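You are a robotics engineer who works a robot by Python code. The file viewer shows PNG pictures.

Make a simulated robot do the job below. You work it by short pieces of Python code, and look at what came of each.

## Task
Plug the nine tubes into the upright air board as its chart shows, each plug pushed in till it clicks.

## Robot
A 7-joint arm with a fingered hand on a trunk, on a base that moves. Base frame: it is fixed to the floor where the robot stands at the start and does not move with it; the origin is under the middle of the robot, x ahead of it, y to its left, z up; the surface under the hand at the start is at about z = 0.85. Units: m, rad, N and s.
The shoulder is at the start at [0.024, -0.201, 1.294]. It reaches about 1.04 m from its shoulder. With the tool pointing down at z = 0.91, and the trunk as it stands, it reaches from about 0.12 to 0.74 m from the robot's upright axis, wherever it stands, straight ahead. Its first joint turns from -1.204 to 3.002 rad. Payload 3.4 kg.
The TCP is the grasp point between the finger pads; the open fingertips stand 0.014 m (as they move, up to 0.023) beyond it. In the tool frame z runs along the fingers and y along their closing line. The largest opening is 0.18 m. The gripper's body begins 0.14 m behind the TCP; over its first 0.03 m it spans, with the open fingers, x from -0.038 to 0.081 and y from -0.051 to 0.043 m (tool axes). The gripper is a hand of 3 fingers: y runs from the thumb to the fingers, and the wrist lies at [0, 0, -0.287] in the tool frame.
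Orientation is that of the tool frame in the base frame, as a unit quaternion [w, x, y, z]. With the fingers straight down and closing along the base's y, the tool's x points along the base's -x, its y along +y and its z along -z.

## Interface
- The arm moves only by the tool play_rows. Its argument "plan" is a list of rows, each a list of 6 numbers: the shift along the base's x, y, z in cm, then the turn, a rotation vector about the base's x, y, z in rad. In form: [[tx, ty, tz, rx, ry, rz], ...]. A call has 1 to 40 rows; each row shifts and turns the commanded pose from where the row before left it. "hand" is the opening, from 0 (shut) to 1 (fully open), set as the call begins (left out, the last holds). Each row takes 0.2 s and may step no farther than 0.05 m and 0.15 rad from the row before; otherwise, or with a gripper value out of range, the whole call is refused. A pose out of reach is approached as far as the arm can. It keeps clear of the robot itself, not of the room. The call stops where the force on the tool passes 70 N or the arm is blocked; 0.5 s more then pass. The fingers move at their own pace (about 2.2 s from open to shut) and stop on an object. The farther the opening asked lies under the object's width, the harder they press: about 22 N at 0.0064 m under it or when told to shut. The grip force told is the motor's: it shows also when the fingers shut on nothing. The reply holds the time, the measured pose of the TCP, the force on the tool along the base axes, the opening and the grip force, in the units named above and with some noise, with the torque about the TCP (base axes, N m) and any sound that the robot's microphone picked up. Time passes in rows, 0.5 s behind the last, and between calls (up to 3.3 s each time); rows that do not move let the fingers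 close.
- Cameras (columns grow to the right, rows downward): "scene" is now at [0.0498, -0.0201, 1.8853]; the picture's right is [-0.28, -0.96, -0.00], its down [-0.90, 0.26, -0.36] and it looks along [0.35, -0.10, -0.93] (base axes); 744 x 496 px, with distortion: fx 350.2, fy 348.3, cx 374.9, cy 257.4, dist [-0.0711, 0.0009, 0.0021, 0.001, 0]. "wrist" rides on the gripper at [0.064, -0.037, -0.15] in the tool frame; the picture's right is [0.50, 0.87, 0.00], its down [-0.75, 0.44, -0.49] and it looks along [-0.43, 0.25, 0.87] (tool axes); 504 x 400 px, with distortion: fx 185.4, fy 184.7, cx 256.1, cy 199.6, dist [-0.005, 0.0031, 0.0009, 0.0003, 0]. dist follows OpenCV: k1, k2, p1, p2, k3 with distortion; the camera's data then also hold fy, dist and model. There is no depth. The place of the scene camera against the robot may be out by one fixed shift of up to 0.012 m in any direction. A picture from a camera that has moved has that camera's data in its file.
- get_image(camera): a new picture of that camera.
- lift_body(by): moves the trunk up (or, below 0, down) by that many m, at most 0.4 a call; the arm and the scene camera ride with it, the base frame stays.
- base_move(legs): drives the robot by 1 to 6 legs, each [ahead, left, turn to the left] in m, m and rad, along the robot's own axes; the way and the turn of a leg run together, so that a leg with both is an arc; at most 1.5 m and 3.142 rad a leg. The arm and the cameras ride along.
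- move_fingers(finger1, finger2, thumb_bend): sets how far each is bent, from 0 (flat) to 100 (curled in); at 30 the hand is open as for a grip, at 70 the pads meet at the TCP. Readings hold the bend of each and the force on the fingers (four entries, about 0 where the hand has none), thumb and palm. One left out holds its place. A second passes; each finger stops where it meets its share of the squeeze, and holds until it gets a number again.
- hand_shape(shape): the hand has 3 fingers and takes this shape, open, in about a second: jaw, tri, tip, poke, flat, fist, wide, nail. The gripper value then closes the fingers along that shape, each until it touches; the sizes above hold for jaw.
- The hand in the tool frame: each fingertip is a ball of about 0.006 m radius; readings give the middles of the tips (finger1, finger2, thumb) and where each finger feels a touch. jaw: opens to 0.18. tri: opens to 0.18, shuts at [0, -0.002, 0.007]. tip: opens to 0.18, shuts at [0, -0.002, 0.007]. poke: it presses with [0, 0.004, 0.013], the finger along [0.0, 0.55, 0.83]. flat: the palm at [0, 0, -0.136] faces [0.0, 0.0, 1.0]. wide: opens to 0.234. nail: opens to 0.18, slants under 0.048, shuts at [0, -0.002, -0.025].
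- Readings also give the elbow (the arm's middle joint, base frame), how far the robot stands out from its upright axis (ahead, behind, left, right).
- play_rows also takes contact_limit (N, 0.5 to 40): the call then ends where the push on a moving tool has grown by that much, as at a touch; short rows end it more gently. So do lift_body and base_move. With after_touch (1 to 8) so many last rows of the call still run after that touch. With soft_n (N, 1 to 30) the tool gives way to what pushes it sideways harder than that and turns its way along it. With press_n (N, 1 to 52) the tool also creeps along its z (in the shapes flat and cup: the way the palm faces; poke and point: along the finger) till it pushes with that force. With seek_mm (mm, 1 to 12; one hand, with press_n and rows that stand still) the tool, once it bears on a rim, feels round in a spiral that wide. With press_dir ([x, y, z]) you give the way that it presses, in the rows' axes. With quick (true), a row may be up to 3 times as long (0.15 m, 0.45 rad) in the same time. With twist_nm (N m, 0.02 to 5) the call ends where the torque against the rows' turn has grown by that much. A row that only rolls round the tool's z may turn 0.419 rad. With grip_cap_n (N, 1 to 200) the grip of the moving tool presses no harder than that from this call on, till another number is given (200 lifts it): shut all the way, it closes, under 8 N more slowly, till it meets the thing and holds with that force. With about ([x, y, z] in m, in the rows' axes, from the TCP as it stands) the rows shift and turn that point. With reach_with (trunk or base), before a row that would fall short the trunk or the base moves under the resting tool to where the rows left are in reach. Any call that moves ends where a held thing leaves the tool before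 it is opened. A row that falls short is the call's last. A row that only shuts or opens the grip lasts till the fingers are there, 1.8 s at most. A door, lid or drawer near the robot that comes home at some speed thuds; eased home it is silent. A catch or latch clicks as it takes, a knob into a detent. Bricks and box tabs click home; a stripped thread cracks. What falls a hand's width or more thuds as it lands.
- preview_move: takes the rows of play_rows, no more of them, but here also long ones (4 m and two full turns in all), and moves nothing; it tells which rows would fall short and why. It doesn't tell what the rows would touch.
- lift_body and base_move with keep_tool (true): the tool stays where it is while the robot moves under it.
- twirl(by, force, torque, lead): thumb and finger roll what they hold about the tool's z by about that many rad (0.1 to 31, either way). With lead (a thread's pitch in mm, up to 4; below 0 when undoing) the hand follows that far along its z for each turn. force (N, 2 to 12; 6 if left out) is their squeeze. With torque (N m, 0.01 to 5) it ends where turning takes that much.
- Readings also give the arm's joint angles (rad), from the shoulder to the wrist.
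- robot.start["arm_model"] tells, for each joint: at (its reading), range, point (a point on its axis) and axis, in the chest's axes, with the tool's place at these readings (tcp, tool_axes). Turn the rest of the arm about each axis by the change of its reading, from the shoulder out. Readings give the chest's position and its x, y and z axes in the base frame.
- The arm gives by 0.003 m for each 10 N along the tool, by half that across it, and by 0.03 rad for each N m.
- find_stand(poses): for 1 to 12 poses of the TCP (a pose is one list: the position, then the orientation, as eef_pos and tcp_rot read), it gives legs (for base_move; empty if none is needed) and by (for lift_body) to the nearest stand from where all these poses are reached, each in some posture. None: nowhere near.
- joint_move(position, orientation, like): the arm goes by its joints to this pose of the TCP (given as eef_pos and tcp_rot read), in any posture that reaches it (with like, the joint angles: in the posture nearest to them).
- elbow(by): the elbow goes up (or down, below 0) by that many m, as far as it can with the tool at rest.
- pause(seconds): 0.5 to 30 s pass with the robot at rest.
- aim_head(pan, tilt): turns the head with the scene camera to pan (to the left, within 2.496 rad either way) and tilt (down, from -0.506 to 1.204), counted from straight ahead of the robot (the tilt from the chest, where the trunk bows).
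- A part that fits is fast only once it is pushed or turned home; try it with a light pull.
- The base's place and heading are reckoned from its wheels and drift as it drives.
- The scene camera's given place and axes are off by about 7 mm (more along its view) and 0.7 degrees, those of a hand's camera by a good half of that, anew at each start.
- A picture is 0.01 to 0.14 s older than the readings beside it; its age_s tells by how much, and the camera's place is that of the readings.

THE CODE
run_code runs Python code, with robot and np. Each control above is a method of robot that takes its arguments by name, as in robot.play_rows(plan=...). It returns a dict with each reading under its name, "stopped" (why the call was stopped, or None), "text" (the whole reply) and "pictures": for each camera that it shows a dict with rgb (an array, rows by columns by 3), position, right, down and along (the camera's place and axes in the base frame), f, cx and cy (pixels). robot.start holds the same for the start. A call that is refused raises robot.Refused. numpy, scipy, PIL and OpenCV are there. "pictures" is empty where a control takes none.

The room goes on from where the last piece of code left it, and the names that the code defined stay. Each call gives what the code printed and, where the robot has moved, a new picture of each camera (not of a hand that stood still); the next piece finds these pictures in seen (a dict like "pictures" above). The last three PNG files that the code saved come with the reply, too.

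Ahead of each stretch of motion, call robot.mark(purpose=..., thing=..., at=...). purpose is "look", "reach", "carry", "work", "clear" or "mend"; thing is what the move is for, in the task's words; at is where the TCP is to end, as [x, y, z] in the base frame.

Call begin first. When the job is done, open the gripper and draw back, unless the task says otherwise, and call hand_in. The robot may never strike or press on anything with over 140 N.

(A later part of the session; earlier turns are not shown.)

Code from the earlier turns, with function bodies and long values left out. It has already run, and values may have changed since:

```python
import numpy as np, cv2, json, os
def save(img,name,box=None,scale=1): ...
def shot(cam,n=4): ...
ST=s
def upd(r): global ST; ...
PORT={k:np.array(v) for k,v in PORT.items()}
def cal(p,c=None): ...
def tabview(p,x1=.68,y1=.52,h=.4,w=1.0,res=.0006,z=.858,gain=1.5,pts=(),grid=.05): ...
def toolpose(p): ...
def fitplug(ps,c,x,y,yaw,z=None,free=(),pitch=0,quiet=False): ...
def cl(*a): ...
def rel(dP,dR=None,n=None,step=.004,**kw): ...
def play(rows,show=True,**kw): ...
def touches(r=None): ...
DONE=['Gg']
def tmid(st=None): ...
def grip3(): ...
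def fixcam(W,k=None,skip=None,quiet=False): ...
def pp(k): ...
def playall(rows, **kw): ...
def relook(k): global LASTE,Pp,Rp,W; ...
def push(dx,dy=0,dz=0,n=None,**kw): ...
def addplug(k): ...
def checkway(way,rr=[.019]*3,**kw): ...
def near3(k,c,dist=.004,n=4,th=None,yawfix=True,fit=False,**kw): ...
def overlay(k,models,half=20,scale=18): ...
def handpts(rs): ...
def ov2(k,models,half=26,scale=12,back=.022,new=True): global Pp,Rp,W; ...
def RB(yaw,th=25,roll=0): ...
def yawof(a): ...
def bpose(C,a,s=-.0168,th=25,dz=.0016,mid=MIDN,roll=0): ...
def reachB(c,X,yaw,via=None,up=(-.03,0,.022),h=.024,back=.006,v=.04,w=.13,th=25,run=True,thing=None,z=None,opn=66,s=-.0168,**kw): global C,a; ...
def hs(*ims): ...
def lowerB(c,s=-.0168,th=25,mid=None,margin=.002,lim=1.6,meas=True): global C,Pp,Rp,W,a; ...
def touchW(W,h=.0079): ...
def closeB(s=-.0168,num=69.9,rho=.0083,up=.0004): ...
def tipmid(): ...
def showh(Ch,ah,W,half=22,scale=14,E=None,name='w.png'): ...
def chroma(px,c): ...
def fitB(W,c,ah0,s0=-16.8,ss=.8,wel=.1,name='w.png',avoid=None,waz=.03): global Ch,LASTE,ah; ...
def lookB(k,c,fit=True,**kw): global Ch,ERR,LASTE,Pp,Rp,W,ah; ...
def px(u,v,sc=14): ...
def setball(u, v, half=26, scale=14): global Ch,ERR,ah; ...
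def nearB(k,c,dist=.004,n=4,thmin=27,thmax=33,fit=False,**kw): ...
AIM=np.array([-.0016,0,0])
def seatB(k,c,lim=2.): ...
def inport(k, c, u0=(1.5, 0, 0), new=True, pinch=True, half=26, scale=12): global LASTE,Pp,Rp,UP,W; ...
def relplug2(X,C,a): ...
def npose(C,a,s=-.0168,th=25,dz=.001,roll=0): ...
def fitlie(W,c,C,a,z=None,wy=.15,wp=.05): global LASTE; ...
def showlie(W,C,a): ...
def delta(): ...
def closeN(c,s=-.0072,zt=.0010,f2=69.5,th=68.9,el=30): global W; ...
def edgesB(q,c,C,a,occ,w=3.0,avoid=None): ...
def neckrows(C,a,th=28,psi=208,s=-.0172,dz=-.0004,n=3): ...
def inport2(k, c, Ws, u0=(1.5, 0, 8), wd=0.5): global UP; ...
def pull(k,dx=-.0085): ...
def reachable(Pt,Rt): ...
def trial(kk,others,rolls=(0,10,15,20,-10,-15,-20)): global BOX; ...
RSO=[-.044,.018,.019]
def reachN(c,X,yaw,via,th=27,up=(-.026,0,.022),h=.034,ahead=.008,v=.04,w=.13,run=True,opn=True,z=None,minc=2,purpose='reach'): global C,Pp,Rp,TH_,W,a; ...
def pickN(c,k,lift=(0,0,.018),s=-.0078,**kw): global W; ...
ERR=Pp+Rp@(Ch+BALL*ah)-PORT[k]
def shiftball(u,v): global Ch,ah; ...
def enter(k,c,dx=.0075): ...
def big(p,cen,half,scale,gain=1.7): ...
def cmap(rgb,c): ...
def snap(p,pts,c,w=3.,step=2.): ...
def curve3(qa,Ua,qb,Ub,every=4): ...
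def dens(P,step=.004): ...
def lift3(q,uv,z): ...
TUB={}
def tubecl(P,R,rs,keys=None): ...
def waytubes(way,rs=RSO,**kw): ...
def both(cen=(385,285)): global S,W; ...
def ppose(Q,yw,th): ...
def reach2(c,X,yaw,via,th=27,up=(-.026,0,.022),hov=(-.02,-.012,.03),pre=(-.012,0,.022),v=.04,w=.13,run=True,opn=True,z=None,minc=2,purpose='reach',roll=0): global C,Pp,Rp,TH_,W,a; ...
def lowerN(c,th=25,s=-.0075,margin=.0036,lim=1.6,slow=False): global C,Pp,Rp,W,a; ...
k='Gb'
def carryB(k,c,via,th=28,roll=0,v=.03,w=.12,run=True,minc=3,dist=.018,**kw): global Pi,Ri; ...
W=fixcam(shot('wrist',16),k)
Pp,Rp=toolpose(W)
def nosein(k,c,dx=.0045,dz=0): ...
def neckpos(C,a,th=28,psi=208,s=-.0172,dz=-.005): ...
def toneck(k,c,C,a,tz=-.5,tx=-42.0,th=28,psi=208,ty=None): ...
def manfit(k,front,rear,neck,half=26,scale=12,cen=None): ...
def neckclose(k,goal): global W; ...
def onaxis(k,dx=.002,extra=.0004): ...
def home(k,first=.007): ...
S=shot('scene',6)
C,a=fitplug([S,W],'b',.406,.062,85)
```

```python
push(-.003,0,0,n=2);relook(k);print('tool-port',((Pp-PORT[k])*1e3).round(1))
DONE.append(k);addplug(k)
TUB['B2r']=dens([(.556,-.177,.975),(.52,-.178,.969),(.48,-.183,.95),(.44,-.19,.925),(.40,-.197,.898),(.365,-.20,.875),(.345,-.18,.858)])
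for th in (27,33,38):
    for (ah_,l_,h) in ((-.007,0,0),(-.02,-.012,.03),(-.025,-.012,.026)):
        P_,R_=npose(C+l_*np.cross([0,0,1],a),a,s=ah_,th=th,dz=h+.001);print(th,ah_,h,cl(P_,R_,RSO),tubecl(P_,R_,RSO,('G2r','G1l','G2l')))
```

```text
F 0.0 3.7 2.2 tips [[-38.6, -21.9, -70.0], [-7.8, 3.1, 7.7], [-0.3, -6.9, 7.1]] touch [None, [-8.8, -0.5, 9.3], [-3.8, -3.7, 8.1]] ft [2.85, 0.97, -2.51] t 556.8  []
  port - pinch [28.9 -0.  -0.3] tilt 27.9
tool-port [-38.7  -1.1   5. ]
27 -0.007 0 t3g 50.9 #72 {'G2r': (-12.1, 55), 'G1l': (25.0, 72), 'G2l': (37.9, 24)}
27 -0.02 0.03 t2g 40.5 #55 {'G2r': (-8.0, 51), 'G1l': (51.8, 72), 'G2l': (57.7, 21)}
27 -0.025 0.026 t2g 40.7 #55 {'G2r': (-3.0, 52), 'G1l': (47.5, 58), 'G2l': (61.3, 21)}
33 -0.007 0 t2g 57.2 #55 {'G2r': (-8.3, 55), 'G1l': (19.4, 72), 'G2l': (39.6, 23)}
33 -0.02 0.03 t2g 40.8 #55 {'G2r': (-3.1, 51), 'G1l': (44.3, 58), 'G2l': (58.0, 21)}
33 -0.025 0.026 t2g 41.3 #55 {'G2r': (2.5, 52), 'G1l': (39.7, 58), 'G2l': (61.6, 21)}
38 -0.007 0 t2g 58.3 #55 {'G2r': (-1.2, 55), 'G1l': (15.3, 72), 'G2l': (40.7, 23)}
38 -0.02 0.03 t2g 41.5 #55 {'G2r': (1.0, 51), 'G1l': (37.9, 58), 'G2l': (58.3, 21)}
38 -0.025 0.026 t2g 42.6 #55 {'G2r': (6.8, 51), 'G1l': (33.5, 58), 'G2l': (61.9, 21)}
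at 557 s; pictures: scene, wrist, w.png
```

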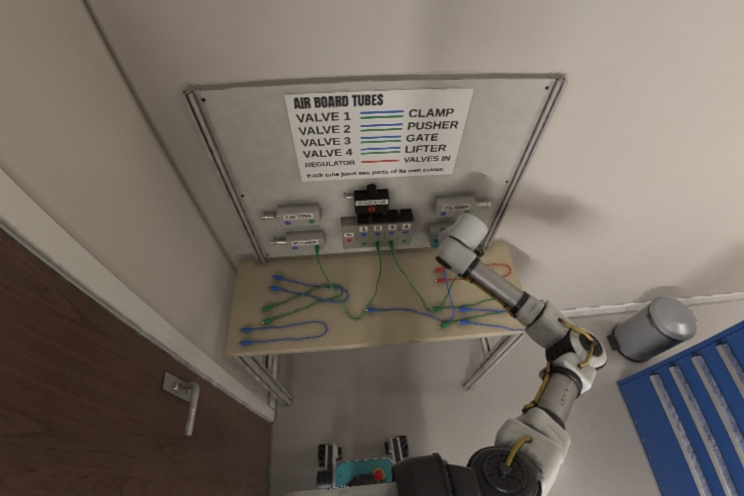

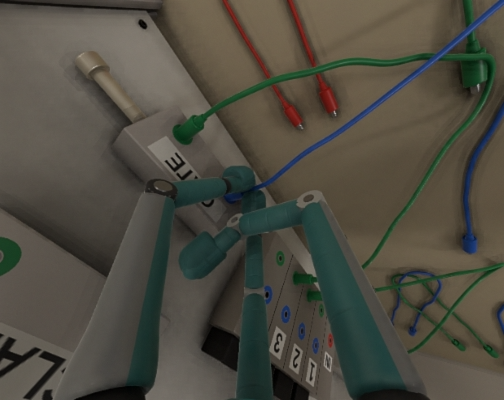

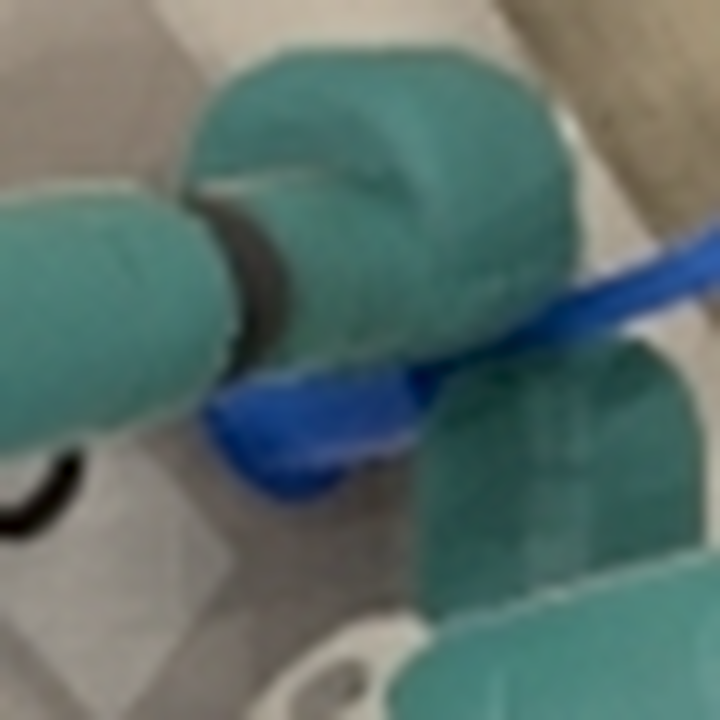

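```python
k='3b';c='b'
reach2(c,C[:2],yawof(a),[((.465,-.125,1.025),.3),((.41,-.035,.965),.78)],th=31,hov=(-.024,-.012,.026),pre=(-.014,0,.016))
```

```text
way: 15 rows, least clearance G 31.2 #21 at row 0 | every row is in reach
  tubes {'G2r': (-0.3, 52, 14), 'B2r': (7.8, 21, 0)}
  at hover t2g 40.9 #55 at pick t3g 55.6 #72 {'G2r': (-11.0, 55), 'G1l': (21.2, 72)}
  F 0.1 0.1 0.0 tips [[-38.6, -21.9, -70.0], [-15.7, 8.3, 7.6], [-0.7, -20.0, 7.4]] touch [None, None, None] ft [0.43, 0.56, -0.78] t 557.7  []
  F 0.0 0.0 0.0 tips [[-38.6, -21.9, -70.0], [-15.7, 8.3, 7.6], [-0.7, -20.0, 7.4]] touch [None, None, None] ft [0.5, 0.2, 0.4] t 561.3  []
[0.963, 0.815, -1.122, 1.836, 1.484, -1.211, -2.709]
lying [407.   56.7  86.6] n 74 rms 0.20
at 561 s; pictures: scene, wrist, w.png
```

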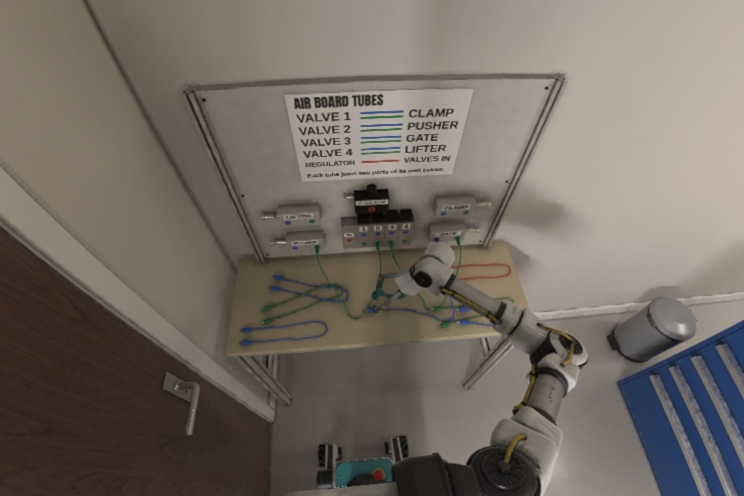

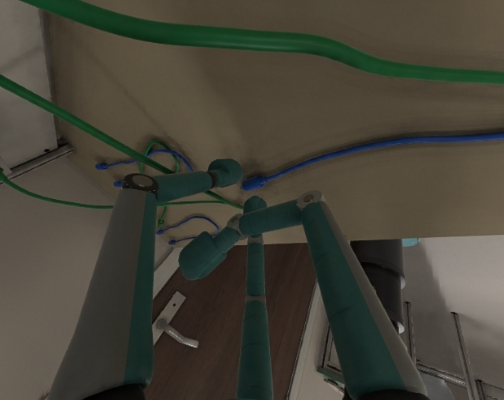

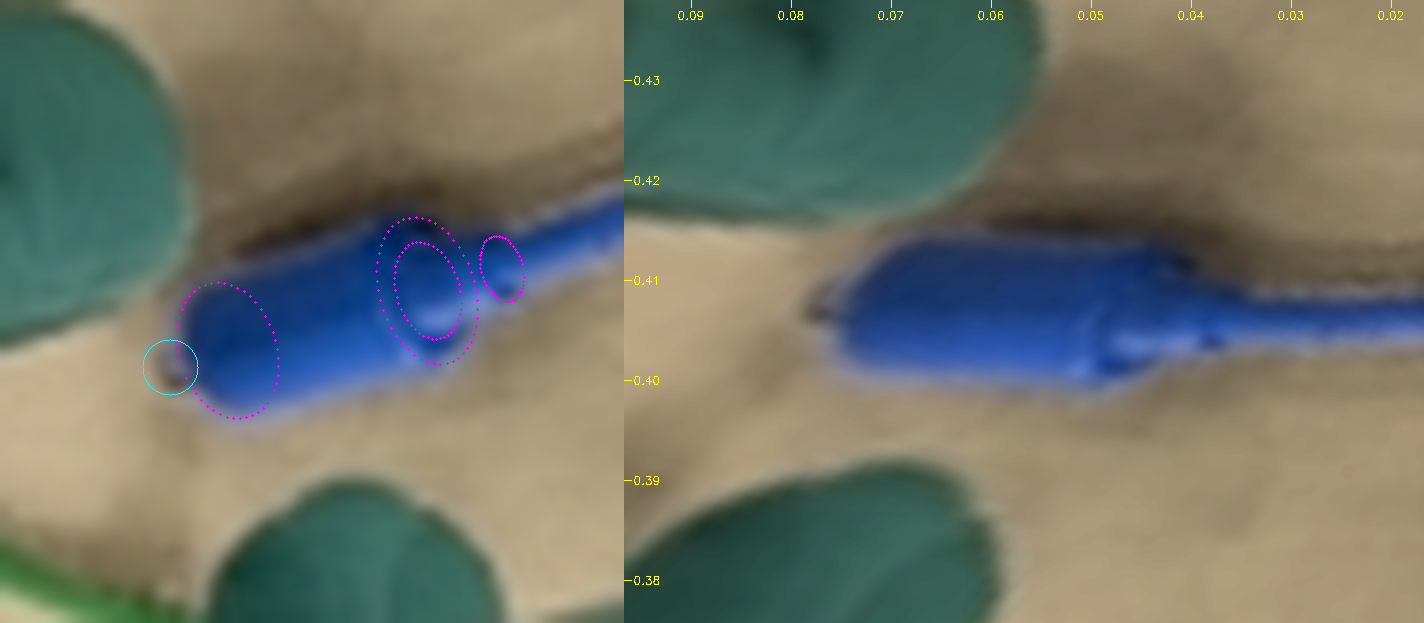

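```python
pickN(c,k,lift=(-.001,-.014,.016))
```

```text
move [ -9.4  12.  -22.7] [ 0.1  0.1 -1. ] t2g 52.6 #55
  F 0.0 1.6 0.2 tips [[-38.6, -21.9, -70.0], [-15.4, 8.8, 7.7], [0.7, -19.0, 6.3]] touch [None, [-13.3, 12.3, 13.5], None] ft [0.6, 0.3, 1.8] t 565.2 stopped in row 11: the force on the tool changed by as much as was asked; the commanded pose now lies on the row's line, as far along as the tool got []
  tip heights (eef) [91.2  6.8  7.1]
  touch z corr 1.0
lying [406.1  56.5  85.9] n 59 rms 0.42
  tips rel plug [[-5.0, 15.0, 0.9], [-6.9, -17.0, 1.2]] closed mid [-7.9, -0.8, -1.3]
  shift [-0.8  0.2  2.8]
  F 0.0 9.7 8.6 tips [[-38.6, -21.9, -70.0], [-9.1, 7.2, 8.1], [-0.4, -11.4, 7.2]] touch [None, [-7.0, 5.3, 9.6], [-1.0, -8.6, 7.9]] ft [-0.26, 0.36, 1.5] t 567.2  []
  tip heights (eef) [95.8  8.5  9.7]
[100.0, 68.0, 68.0]
inhand az 209.5 el 31.7 pinch at [-8.2  1.2  0.2] ball [-24.1 -14.4  23.7] n 33 rms 0.24
  contact offset: forward -0.2 down 1.4 | tips apart 20.6 touches apart 15.2
  F 0.0 8.1 8.4 tips [[-38.6, -21.9, -70.0], [-9.1, 7.2, 8.1], [-0.4, -11.4, 7.2]] touch [None, [-6.8, 4.2, 9.3], [-0.7, -6.9, 8.0]] ft [-0.8, -0.6, -0.7] t 568.3  []
inhand az 210.4 el 31.3 pinch at [-7.7  1.2  0.2] ball [-23.3 -14.3  23.1] n 32 rms 0.16
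  contact offset: forward -0.5 down 1.5 | tips apart 20.6 touches apart 12.7
at 568 s; pictures: scene, wrist, w.png
```

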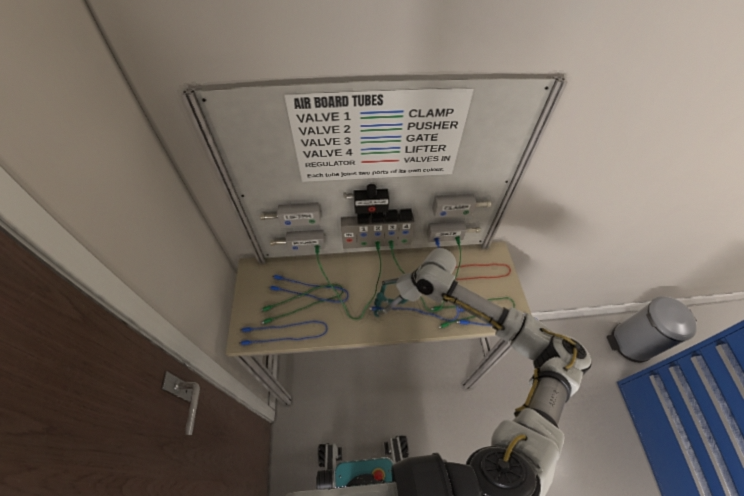

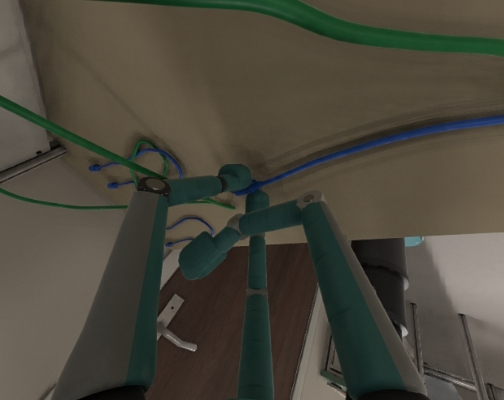

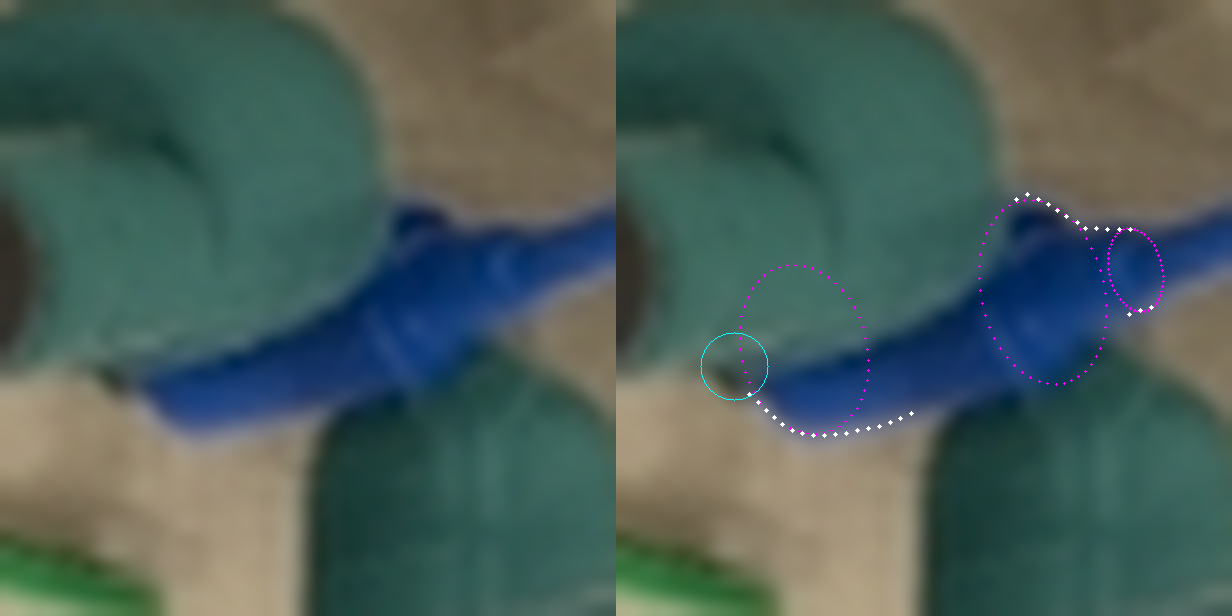

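```python
carryB(k,c,[((.405,.005,.91),.08),((.415,-.02,.975),.4),((.465,-.028,1.035),.8)],th=31,s0=-7.5,ss=.4,wel=.08,dist=.014)
```

```text
way: 15 rows, least clearance valves 33.4 #42 at row 14 | every row is in reach
  tubes {'G2r': (13.0, 51, 0)}
at hole valves 19.0 #42 home valves 9.0 #42 sight [ 0.74  0.31 -0.59]
  F 0.0 8.0 8.0 tips [[-38.6, -21.9, -70.0], [-9.1, 7.2, 8.1], [-0.4, -11.4, 7.2]] touch [None, [-6.9, 3.3, 9.7], [-1.4, -7.5, 8.0]] ft [0.0, 0.5, 0.3] t 571.7  []
[1.119, 0.654, -1.091, 1.911, 0.792, -1.593, -1.054]
portfit n 31 r 9.32 rms 0.17
fixcam ['Rr', 'Ir', '1b', '4b', '4g', '3b'] [-0.69  0.66  0.39  0.19  0.05  0.09] res px 0.04
inhand az 207.4 el 32.9 pinch at [-6.8  1.   0.4] ball [-23.4 -13.2  23.7] n 20 rms 0.28
ball-port [-12.6  -3.5   6.2] plug yaw 2.8 pitch -2.0
at 572 s; pictures: scene, wrist, w.png
```

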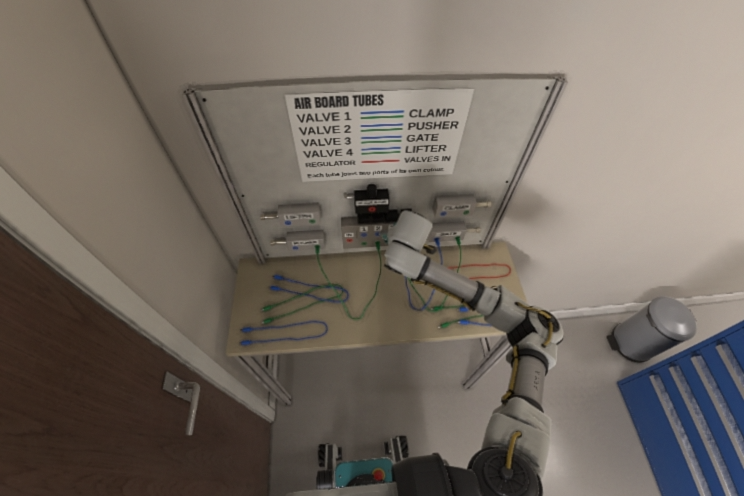

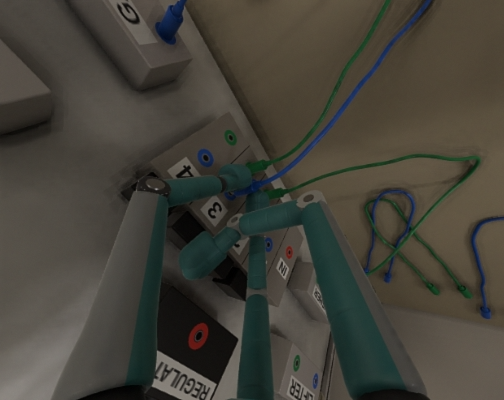

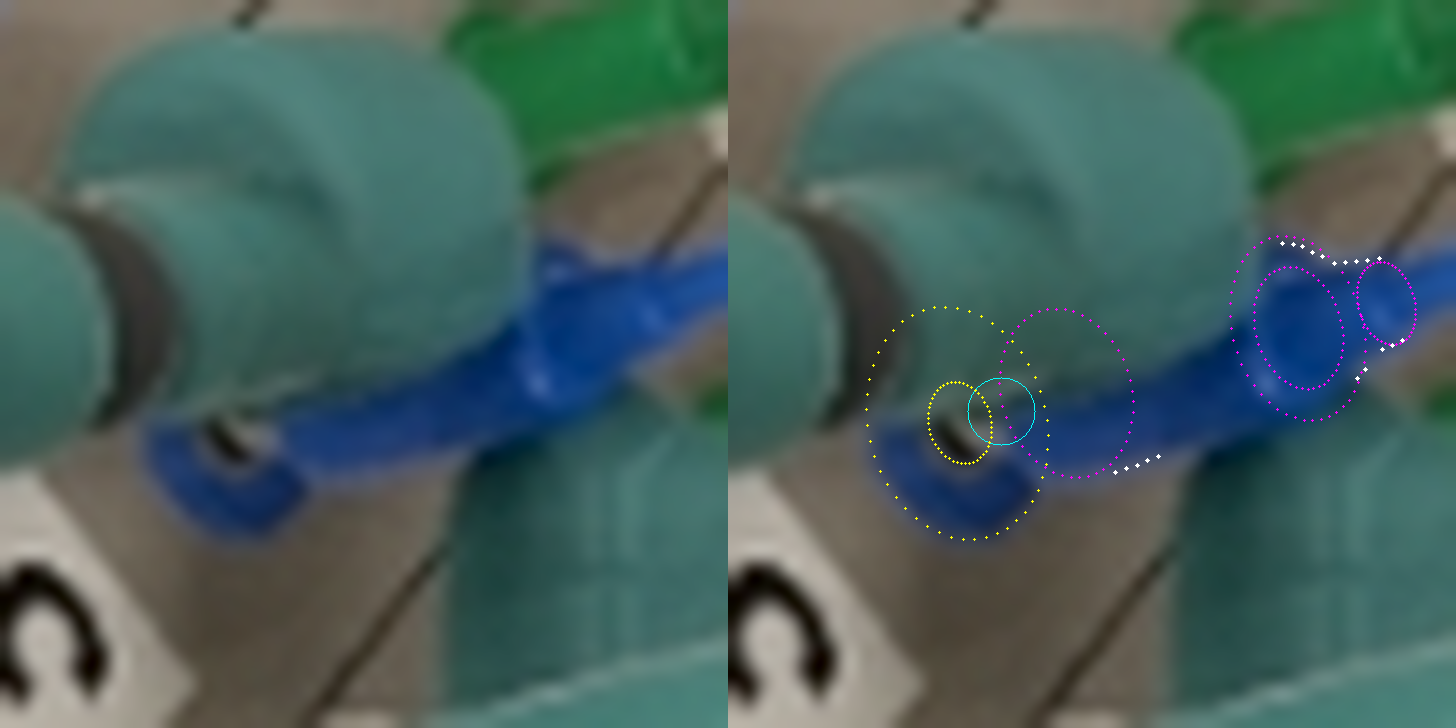

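```python
setball(266,417);nearB(k,c,thmin=28,thmax=33,n=3);pp(k)
```

```text
setball: shift [-0.6 -0.3 -0.2] ball-port [-12.2  -3.4   6.7] yaw 2.9 pitch -0.8
move [ 7.5  4.1 -4.9] tilt 31.7 clear 5 mm in valves 15.5 #21
  F 0.0 7.7 8.0 tips [[-38.6, -21.9, -70.0], [-9.1, 7.2, 8.1], [-0.4, -11.4, 7.2]] touch [None, [-7.7, 4.5, 8.4], [-0.9, -6.4, 7.5]] ft [0.5, -0.4, 0.7] t 572.8  []
portfit n 31 r 9.31 rms 0.30
fixcam ['Rr', 'Ir', '1b', '4b', '4g', '3b'] [0.73 1.53 0.08 0.13 0.04 0.13] res px 0.09
ball-port [-4.3 -1.5  2.6] plug yaw -0.1 pitch 0.2
  port - pinch [32.2 -0.6 -3.5] tilt 31.9
at 573 s; pictures: scene, wrist, w.png
```

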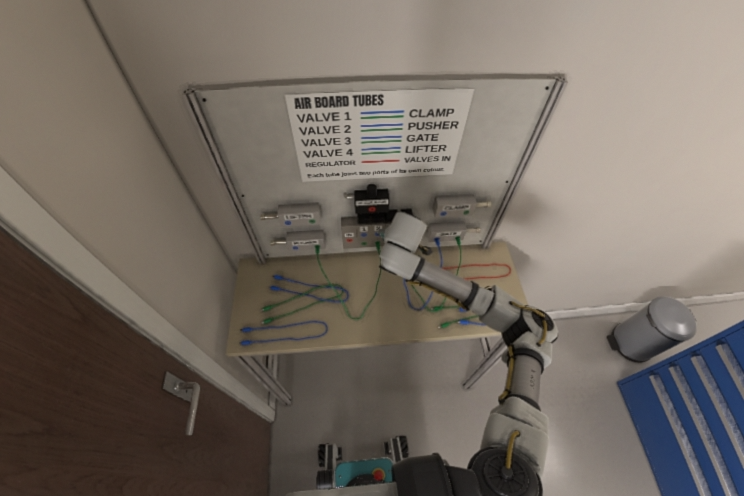

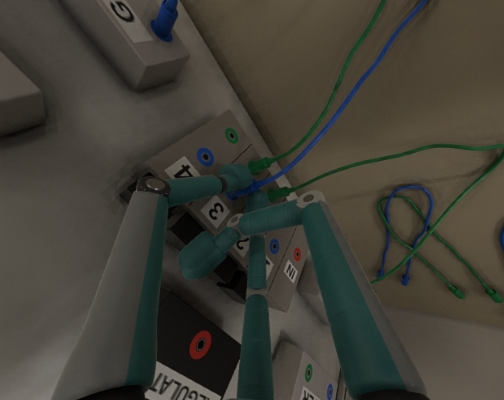

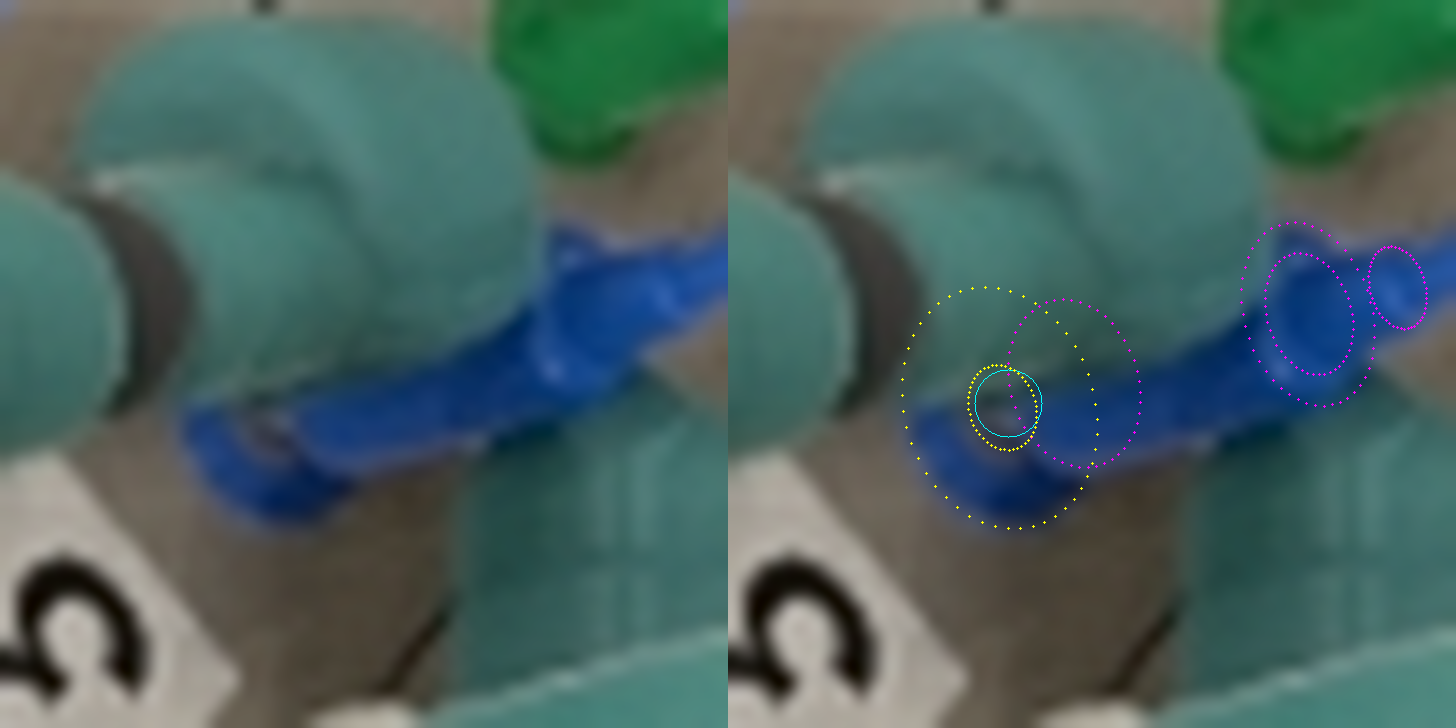

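```python
def nosein(k,c,dx=.0055,bias=(0,-.0009,.0012)):
    dP=AIM-ERR;print('  nose in',(dP*1e3).round(1))
    playall(rel(dP*.6,n=1)+rel(dP*.4,n=1)+rel([.0018,0,0],n=1)+rel(np.array([dx-.0018,0,0])+bias,n=3)+[[0]*6]*2);grip3();delta()
    r=inport(k,c,(0.5,0,0),wd=.3);return pp(k)
v=nosein(k,c)
```

```text
nose in [ 2.7  1.5 -2.6]
  F 0.0 8.3 8.6 tips [[-38.6, -21.9, -70.0], [-8.0, 7.2, 8.2], [-0.2, -9.7, 5.4]] touch [None, [-6.0, 5.3, 9.5], [-1.1, -5.7, 7.1]] ft [-3.98, -0.13, 0.01] t 574.5  []
  contact offset: forward -0.0 down 1.8 | tips apart 18.8 touches apart 12.3
in port: dep -0.0 yaw 1.0 pitch -2.1 n 22 tips rel [[-5.7, 10.4, 0.8], [-7.0, -8.1, 3.9]] pinch [-6.3, 1.8, 0.5]
  port - pinch [25.8 -1.4 -1.5] tilt 31.8
at 575 s; pictures: scene, wrist, w.png
```

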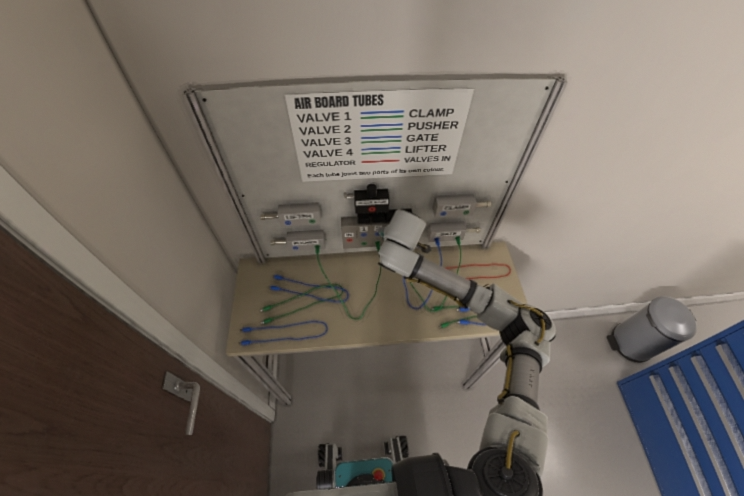

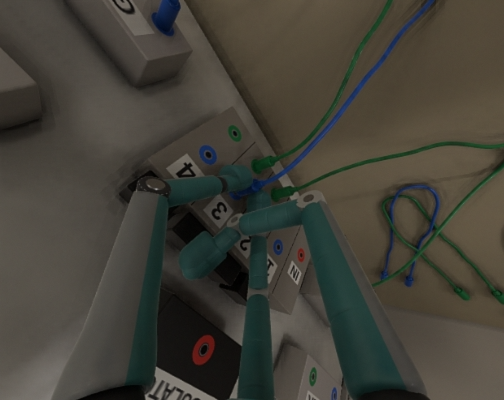

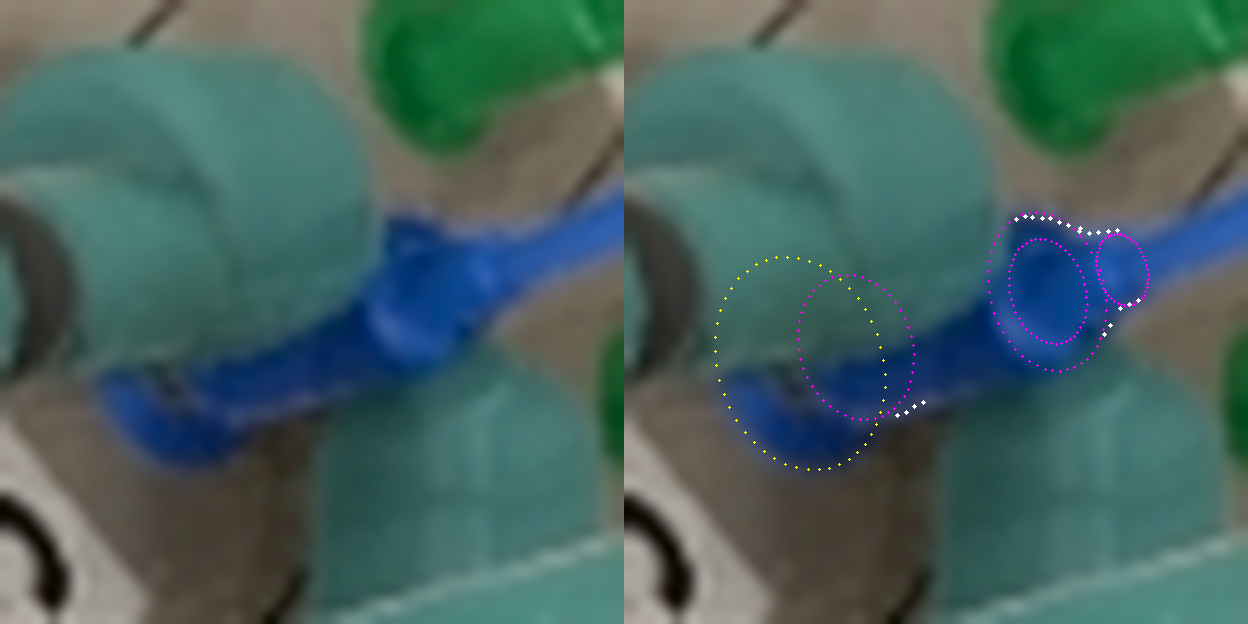

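```python
push(.003,-.0003,0);delta()
r=inport(k,c,(1.2,0,0),wd=.3);pp(k)
```

```text
F 0.1 8.5 9.2 tips [[-38.6, -21.9, -70.0], [-7.3, 8.8, 8.0], [0.0, -8.5, 5.5]] touch [None, [-4.4, 5.1, 8.9], [-1.2, -6.0, 7.3]] ft [-5.77, -1.29, -0.25] t 575.4  []
  contact offset: forward 0.3 down 1.4 | tips apart 18.9 touches apart 11.7
in port: dep 1.2 yaw 0.1 pitch -2.0 n 20 tips rel [[-6.7, 11.3, 0.2], [-6.9, -7.3, 3.4]] pinch [-6.5, 1.1, 0.4]
  port - pinch [24.8 -1.  -1.3] tilt 31.8
at 575 s; pictures: scene, wrist, w.png
```

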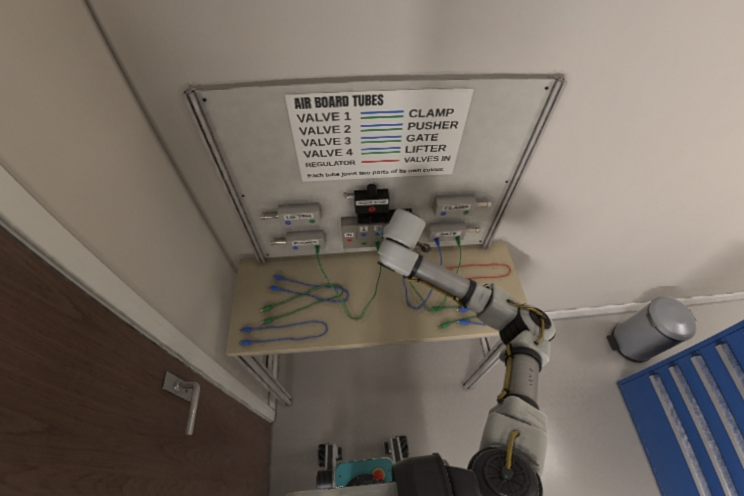

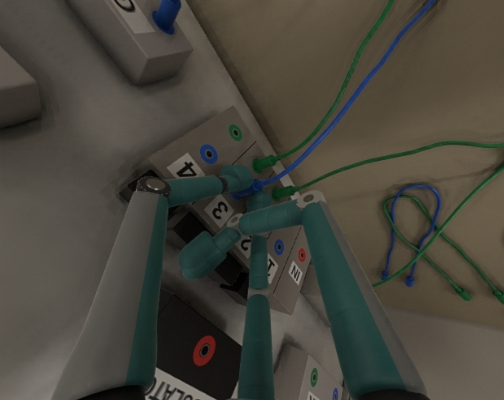

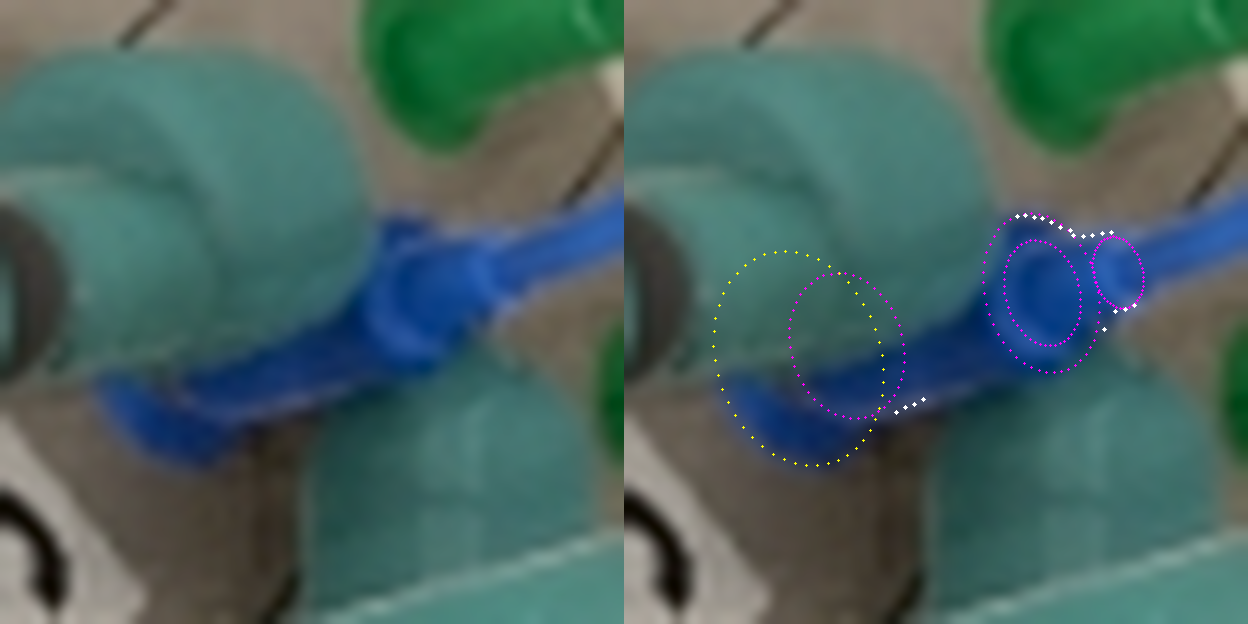

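```python
push(.0008,0,-.0048,n=3);delta()
r=inport(k,c,(1.8,0,6),wd=.3);pp(k)
```

```text
F 0.0 8.5 5.2 tips [[-38.6, -21.9, -70.0], [-8.0, 3.9, 7.0], [-0.2, -15.1, 9.6]] touch [None, [-5.5, 0.5, 6.5], [-0.6, -10.9, 8.9]] ft [-4.9, 1.42, 0.68] t 577.0  []
  contact offset: forward -1.3 down 0.1 | tips apart 20.7 touches apart 12.6
in port: dep 2.3 yaw 4.7 pitch 5.6 n 18 tips rel [[-3.0, 10.8, 0.5], [-1.8, -9.8, -0.5]] pinch [-3.7, 0.5, 0.1]
  port - pinch [20.7  1.4  2.2] tilt 31.5
at 577 s; pictures: scene, wrist, w.png
```

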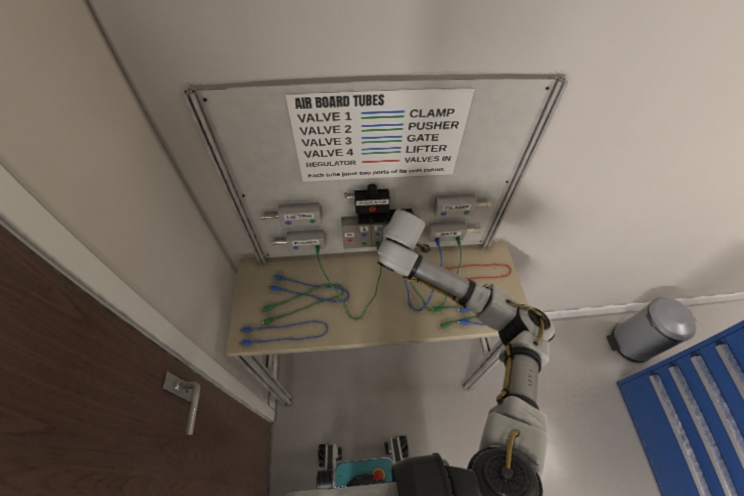

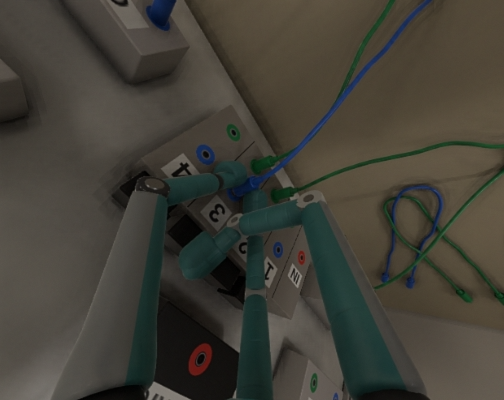

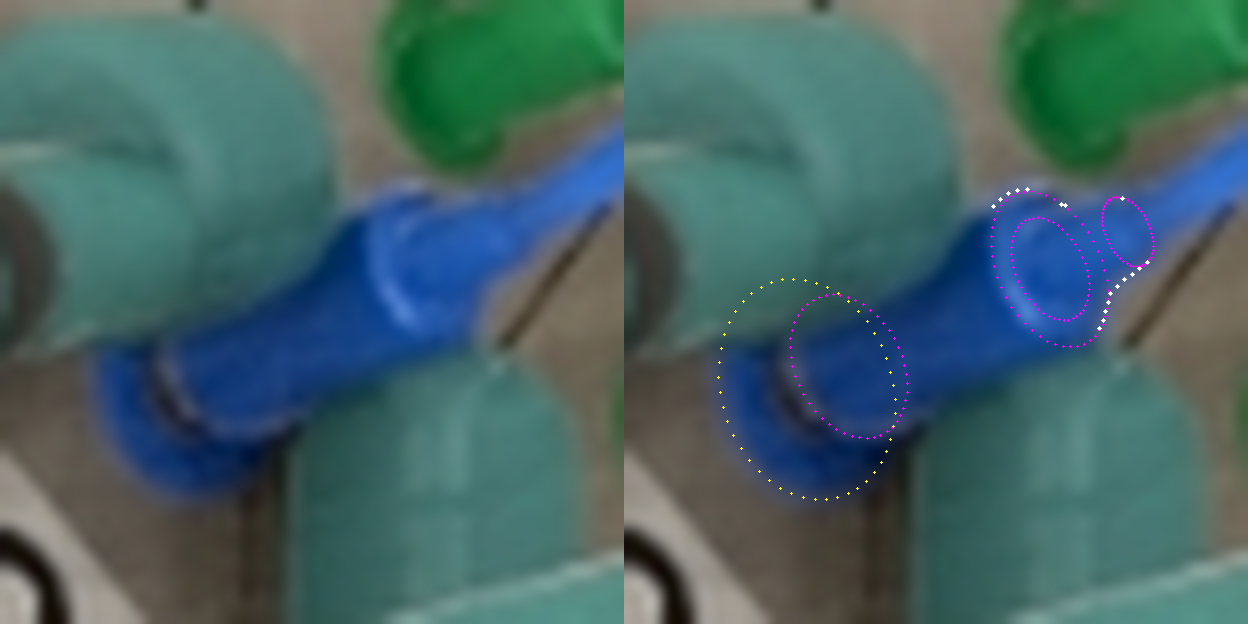

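```python
def letgo(k,c):
    global C,a
    upd(robot.move_fingers(finger2=66.3,thumb_bend=66.3));grip3()
    C,a=inport(k,c,(2.4,4,6),wd=2)
    print('tool-port',((Pp-PORT[k])*1e3).round(1),'neck',neckpos(C,a,dz=0).round(1))
letgo(k,c)
```

```text
F 0.1 0.0 0.0 tips [[-38.6, -21.9, -70.0], [-13.9, 6.3, 7.2], [0.1, -15.3, 7.7]] touch [None, None, None] ft [-0.6, 0.29, 0.34] t 578.0  []
in port: dep 2.4 yaw 2.4 pitch 5.2 n 36 tips rel [[1.9, 12.5, 2.0], [-1.2, -13.1, 1.0]] 
tool-port [-27.6  -0.2   1.8] neck [-41.8  -1.4   1.6]
at 578 s; pictures: scene, wrist, w.png
```

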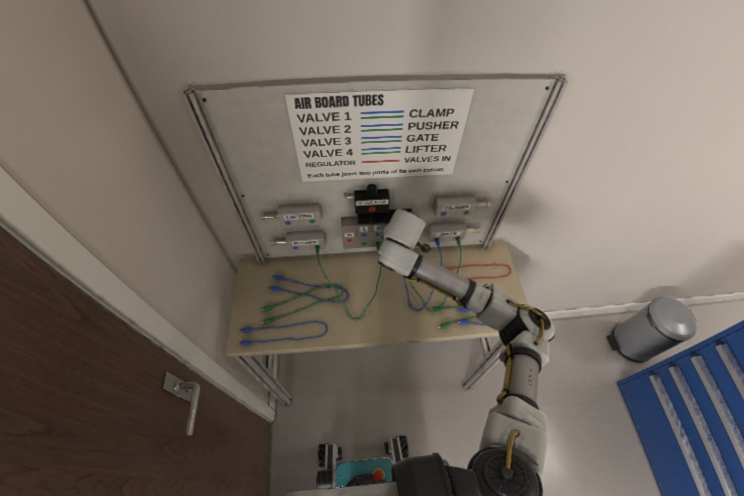

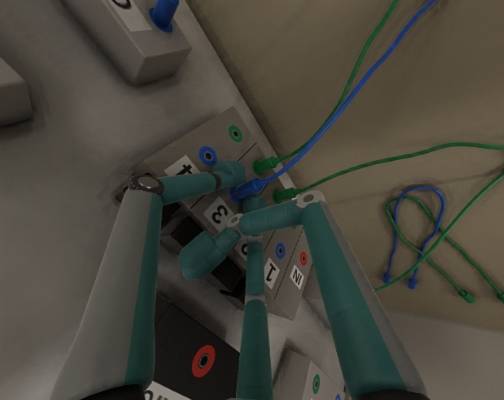

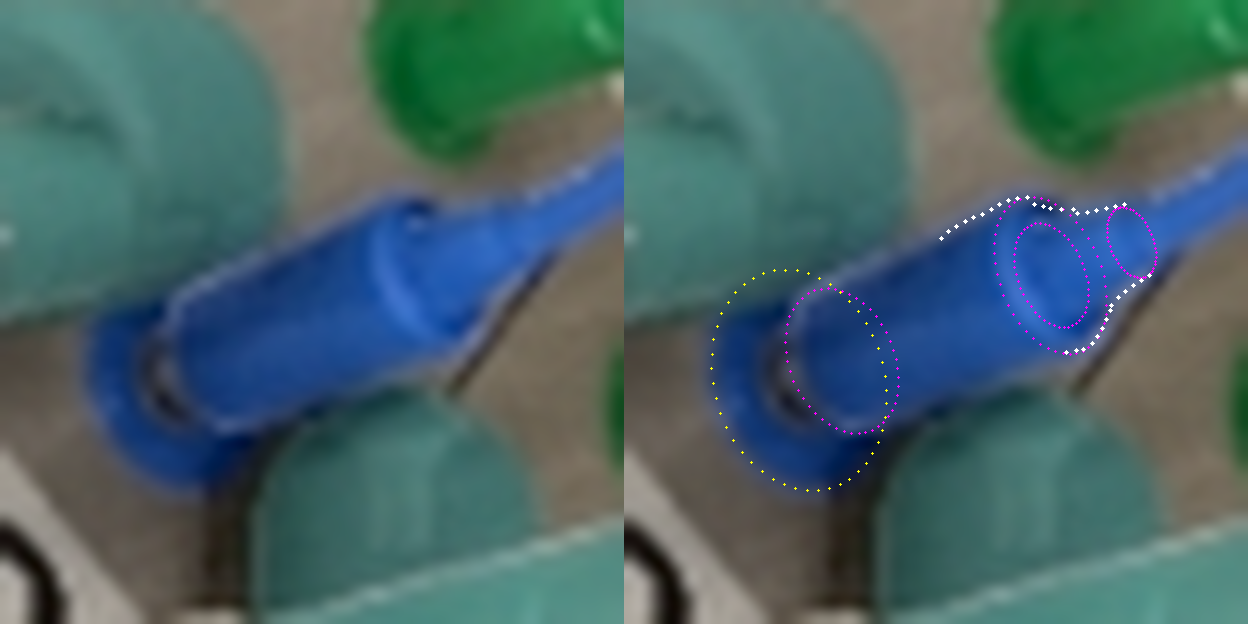

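```python
def neckgrip(k,c,C,a,goal=(-41.8,None,-.2),th=28,psi=208):
    global W,Pp,Rp
    n0=neckpos(C,a,th=th,psi=psi,dz=0);g=np.array([goal[0],n0[1] if goal[1] is None else goal[1],goal[2]])
    rows=neckrows(C+[(g[0]-.9-n0[0])/1e3,(g[1]-n0[1])/1e3,0],a,th=th,psi=psi,s=-.0172,dz=(g[2]+.4-n0[2])/1e3)
    play(rows+[[0]*6],show=False);grip3()
    W=fixcam(shot('wrist',6),k,quiet=True);Pp,Rp=toolpose(W);print('tool-port',((Pp-PORT[k])*1e3).round(1))
    dP=g/1e3-(Pp-PORT[k])
    if np.linalg.norm(dP)>.001: print('  shift',(dP*1e3).round(1));play(rel(dP,n=1),show=False)
    upd(robot.move_fingers(finger2=70.1,thumb_bend=70.1));grip3();relook(k);print('tool-port',((Pp-PORT[k])*1e3).round(1))
    t=touches();F=ST['finger forces']
    return t[1] is not None and t[2] is not None and min(F[1],F[4])>4.5 and 6.3<(t[1][2]+t[2][2])*500<9.4
ok=neckgrip(k,c,C,a);print(ok)
if ok: v=onaxis(k)
```

```text
move [-15.1  -1.2  -1.6] [0.7 3.7 0.7]
    tips [[-4.1, 12.3, 2.1], [-7.1, -13.2, 1.1]]
    tips [[-10.3, 12.2, 1.7], [-13.2, -13.4, 0.6]]
    tips [[-12.7, 12.0, 1.1], [-15.6, -13.5, -0.1]]
  F 0.0 0.0 0.1 tips [[-38.6, -21.9, -70.0], [-13.9, 6.3, 7.2], [0.5, -16.1, 6.7]] touch [None, None, None] ft [-0.1, 0.5, -0.3] t 579.0  []
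tool-port [-43.4  -1.    0.1]
  shift [ 1.6 -0.4 -0.3]
  F 0.0 6.8 5.8 tips [[-38.6, -21.9, -70.0], [-6.4, 5.1, 8.6], [0.5, -6.2, 6.8]] touch [None, [-6.7, 2.0, 9.5], [-2.8, -4.0, 8.4]] ft [-0.07, 0.1, 0.45] t 580.8  []
  port - pinch [32.6 -0.1  4.6] tilt 28.0
tool-port [-40.9  -1.2   1.1]
True
  F 0.0 8.0 5.8 tips [[-38.6, -21.9, -70.0], [-6.0, 7.2, 9.1], [-0.2, -5.9, 6.6]] touch [None, [-5.1, 3.1, 10.0], [-2.8, -1.5, 8.2]] ft [-1.97, 0.06, -0.47] t 581.8  []
  port - pinch [32.8 -0.6  1.2] tilt 27.8
tool-port [-39.8  -1.9   5.4]
at 582 s; pictures: scene, wrist, w.png
```

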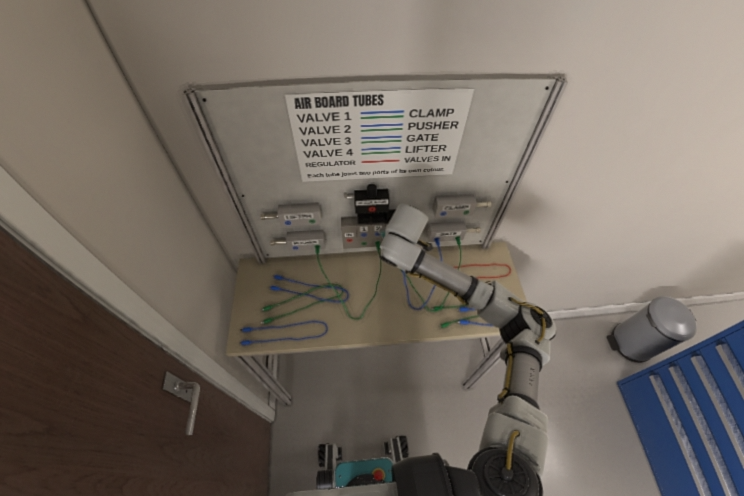

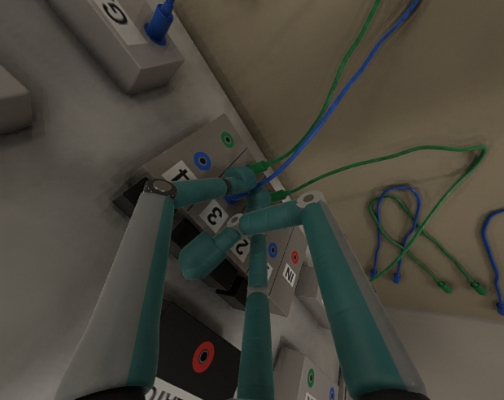

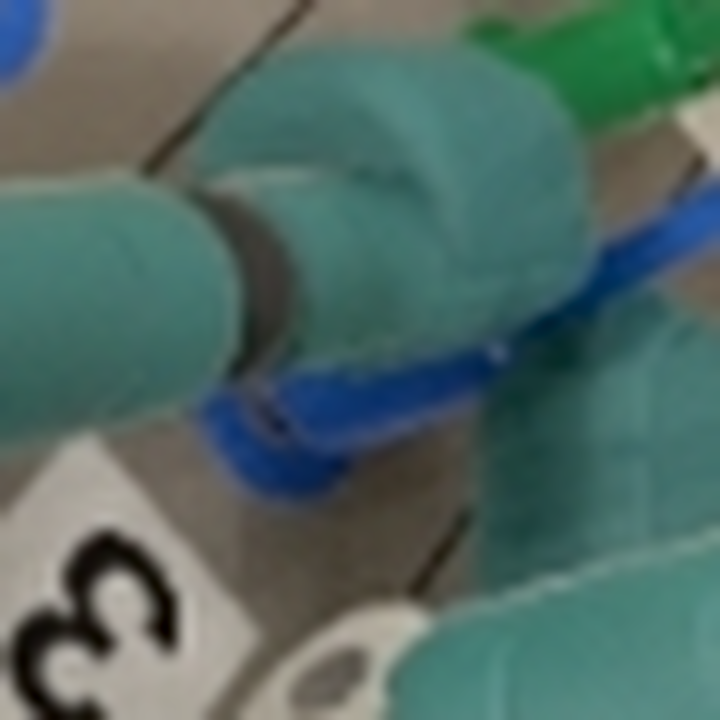

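```python
def home(k,first=.007,dy=0,dz=0):
    h=push(first,dy,dz)
    v=relook(k);print('tool-port',((Pp-PORT[k])*1e3).round(1),h)
    F=ST['finger forces']
    if not h and v is not None and abs(v[2])<.0022 and abs(v[1])<.002 and min(F[1],F[4])>4:
        h=push(.0048,v[1]*.5,v[2]*.5);v=relook(k);print('tool-port',((Pp-PORT[k])*1e3).round(1),h)
    return h
h=home(k,.0065,-.0003,.0007)
```

```text
F 0.0 8.0 10.3 tips [[-38.6, -21.9, -70.0], [-3.6, 4.3, 6.3], [0.2, -8.4, 8.6]] touch [None, [-6.2, 0.7, 11.4], [-2.0, -6.9, 10.6]] ft [-11.36, -0.55, -0.47] t 583.1  []
  port - pinch [28.6  2.9  1.6] tilt 27.6
tool-port [-38.1  -2.    5.8] False
at 583 s; pictures: scene, wrist, w.png
```

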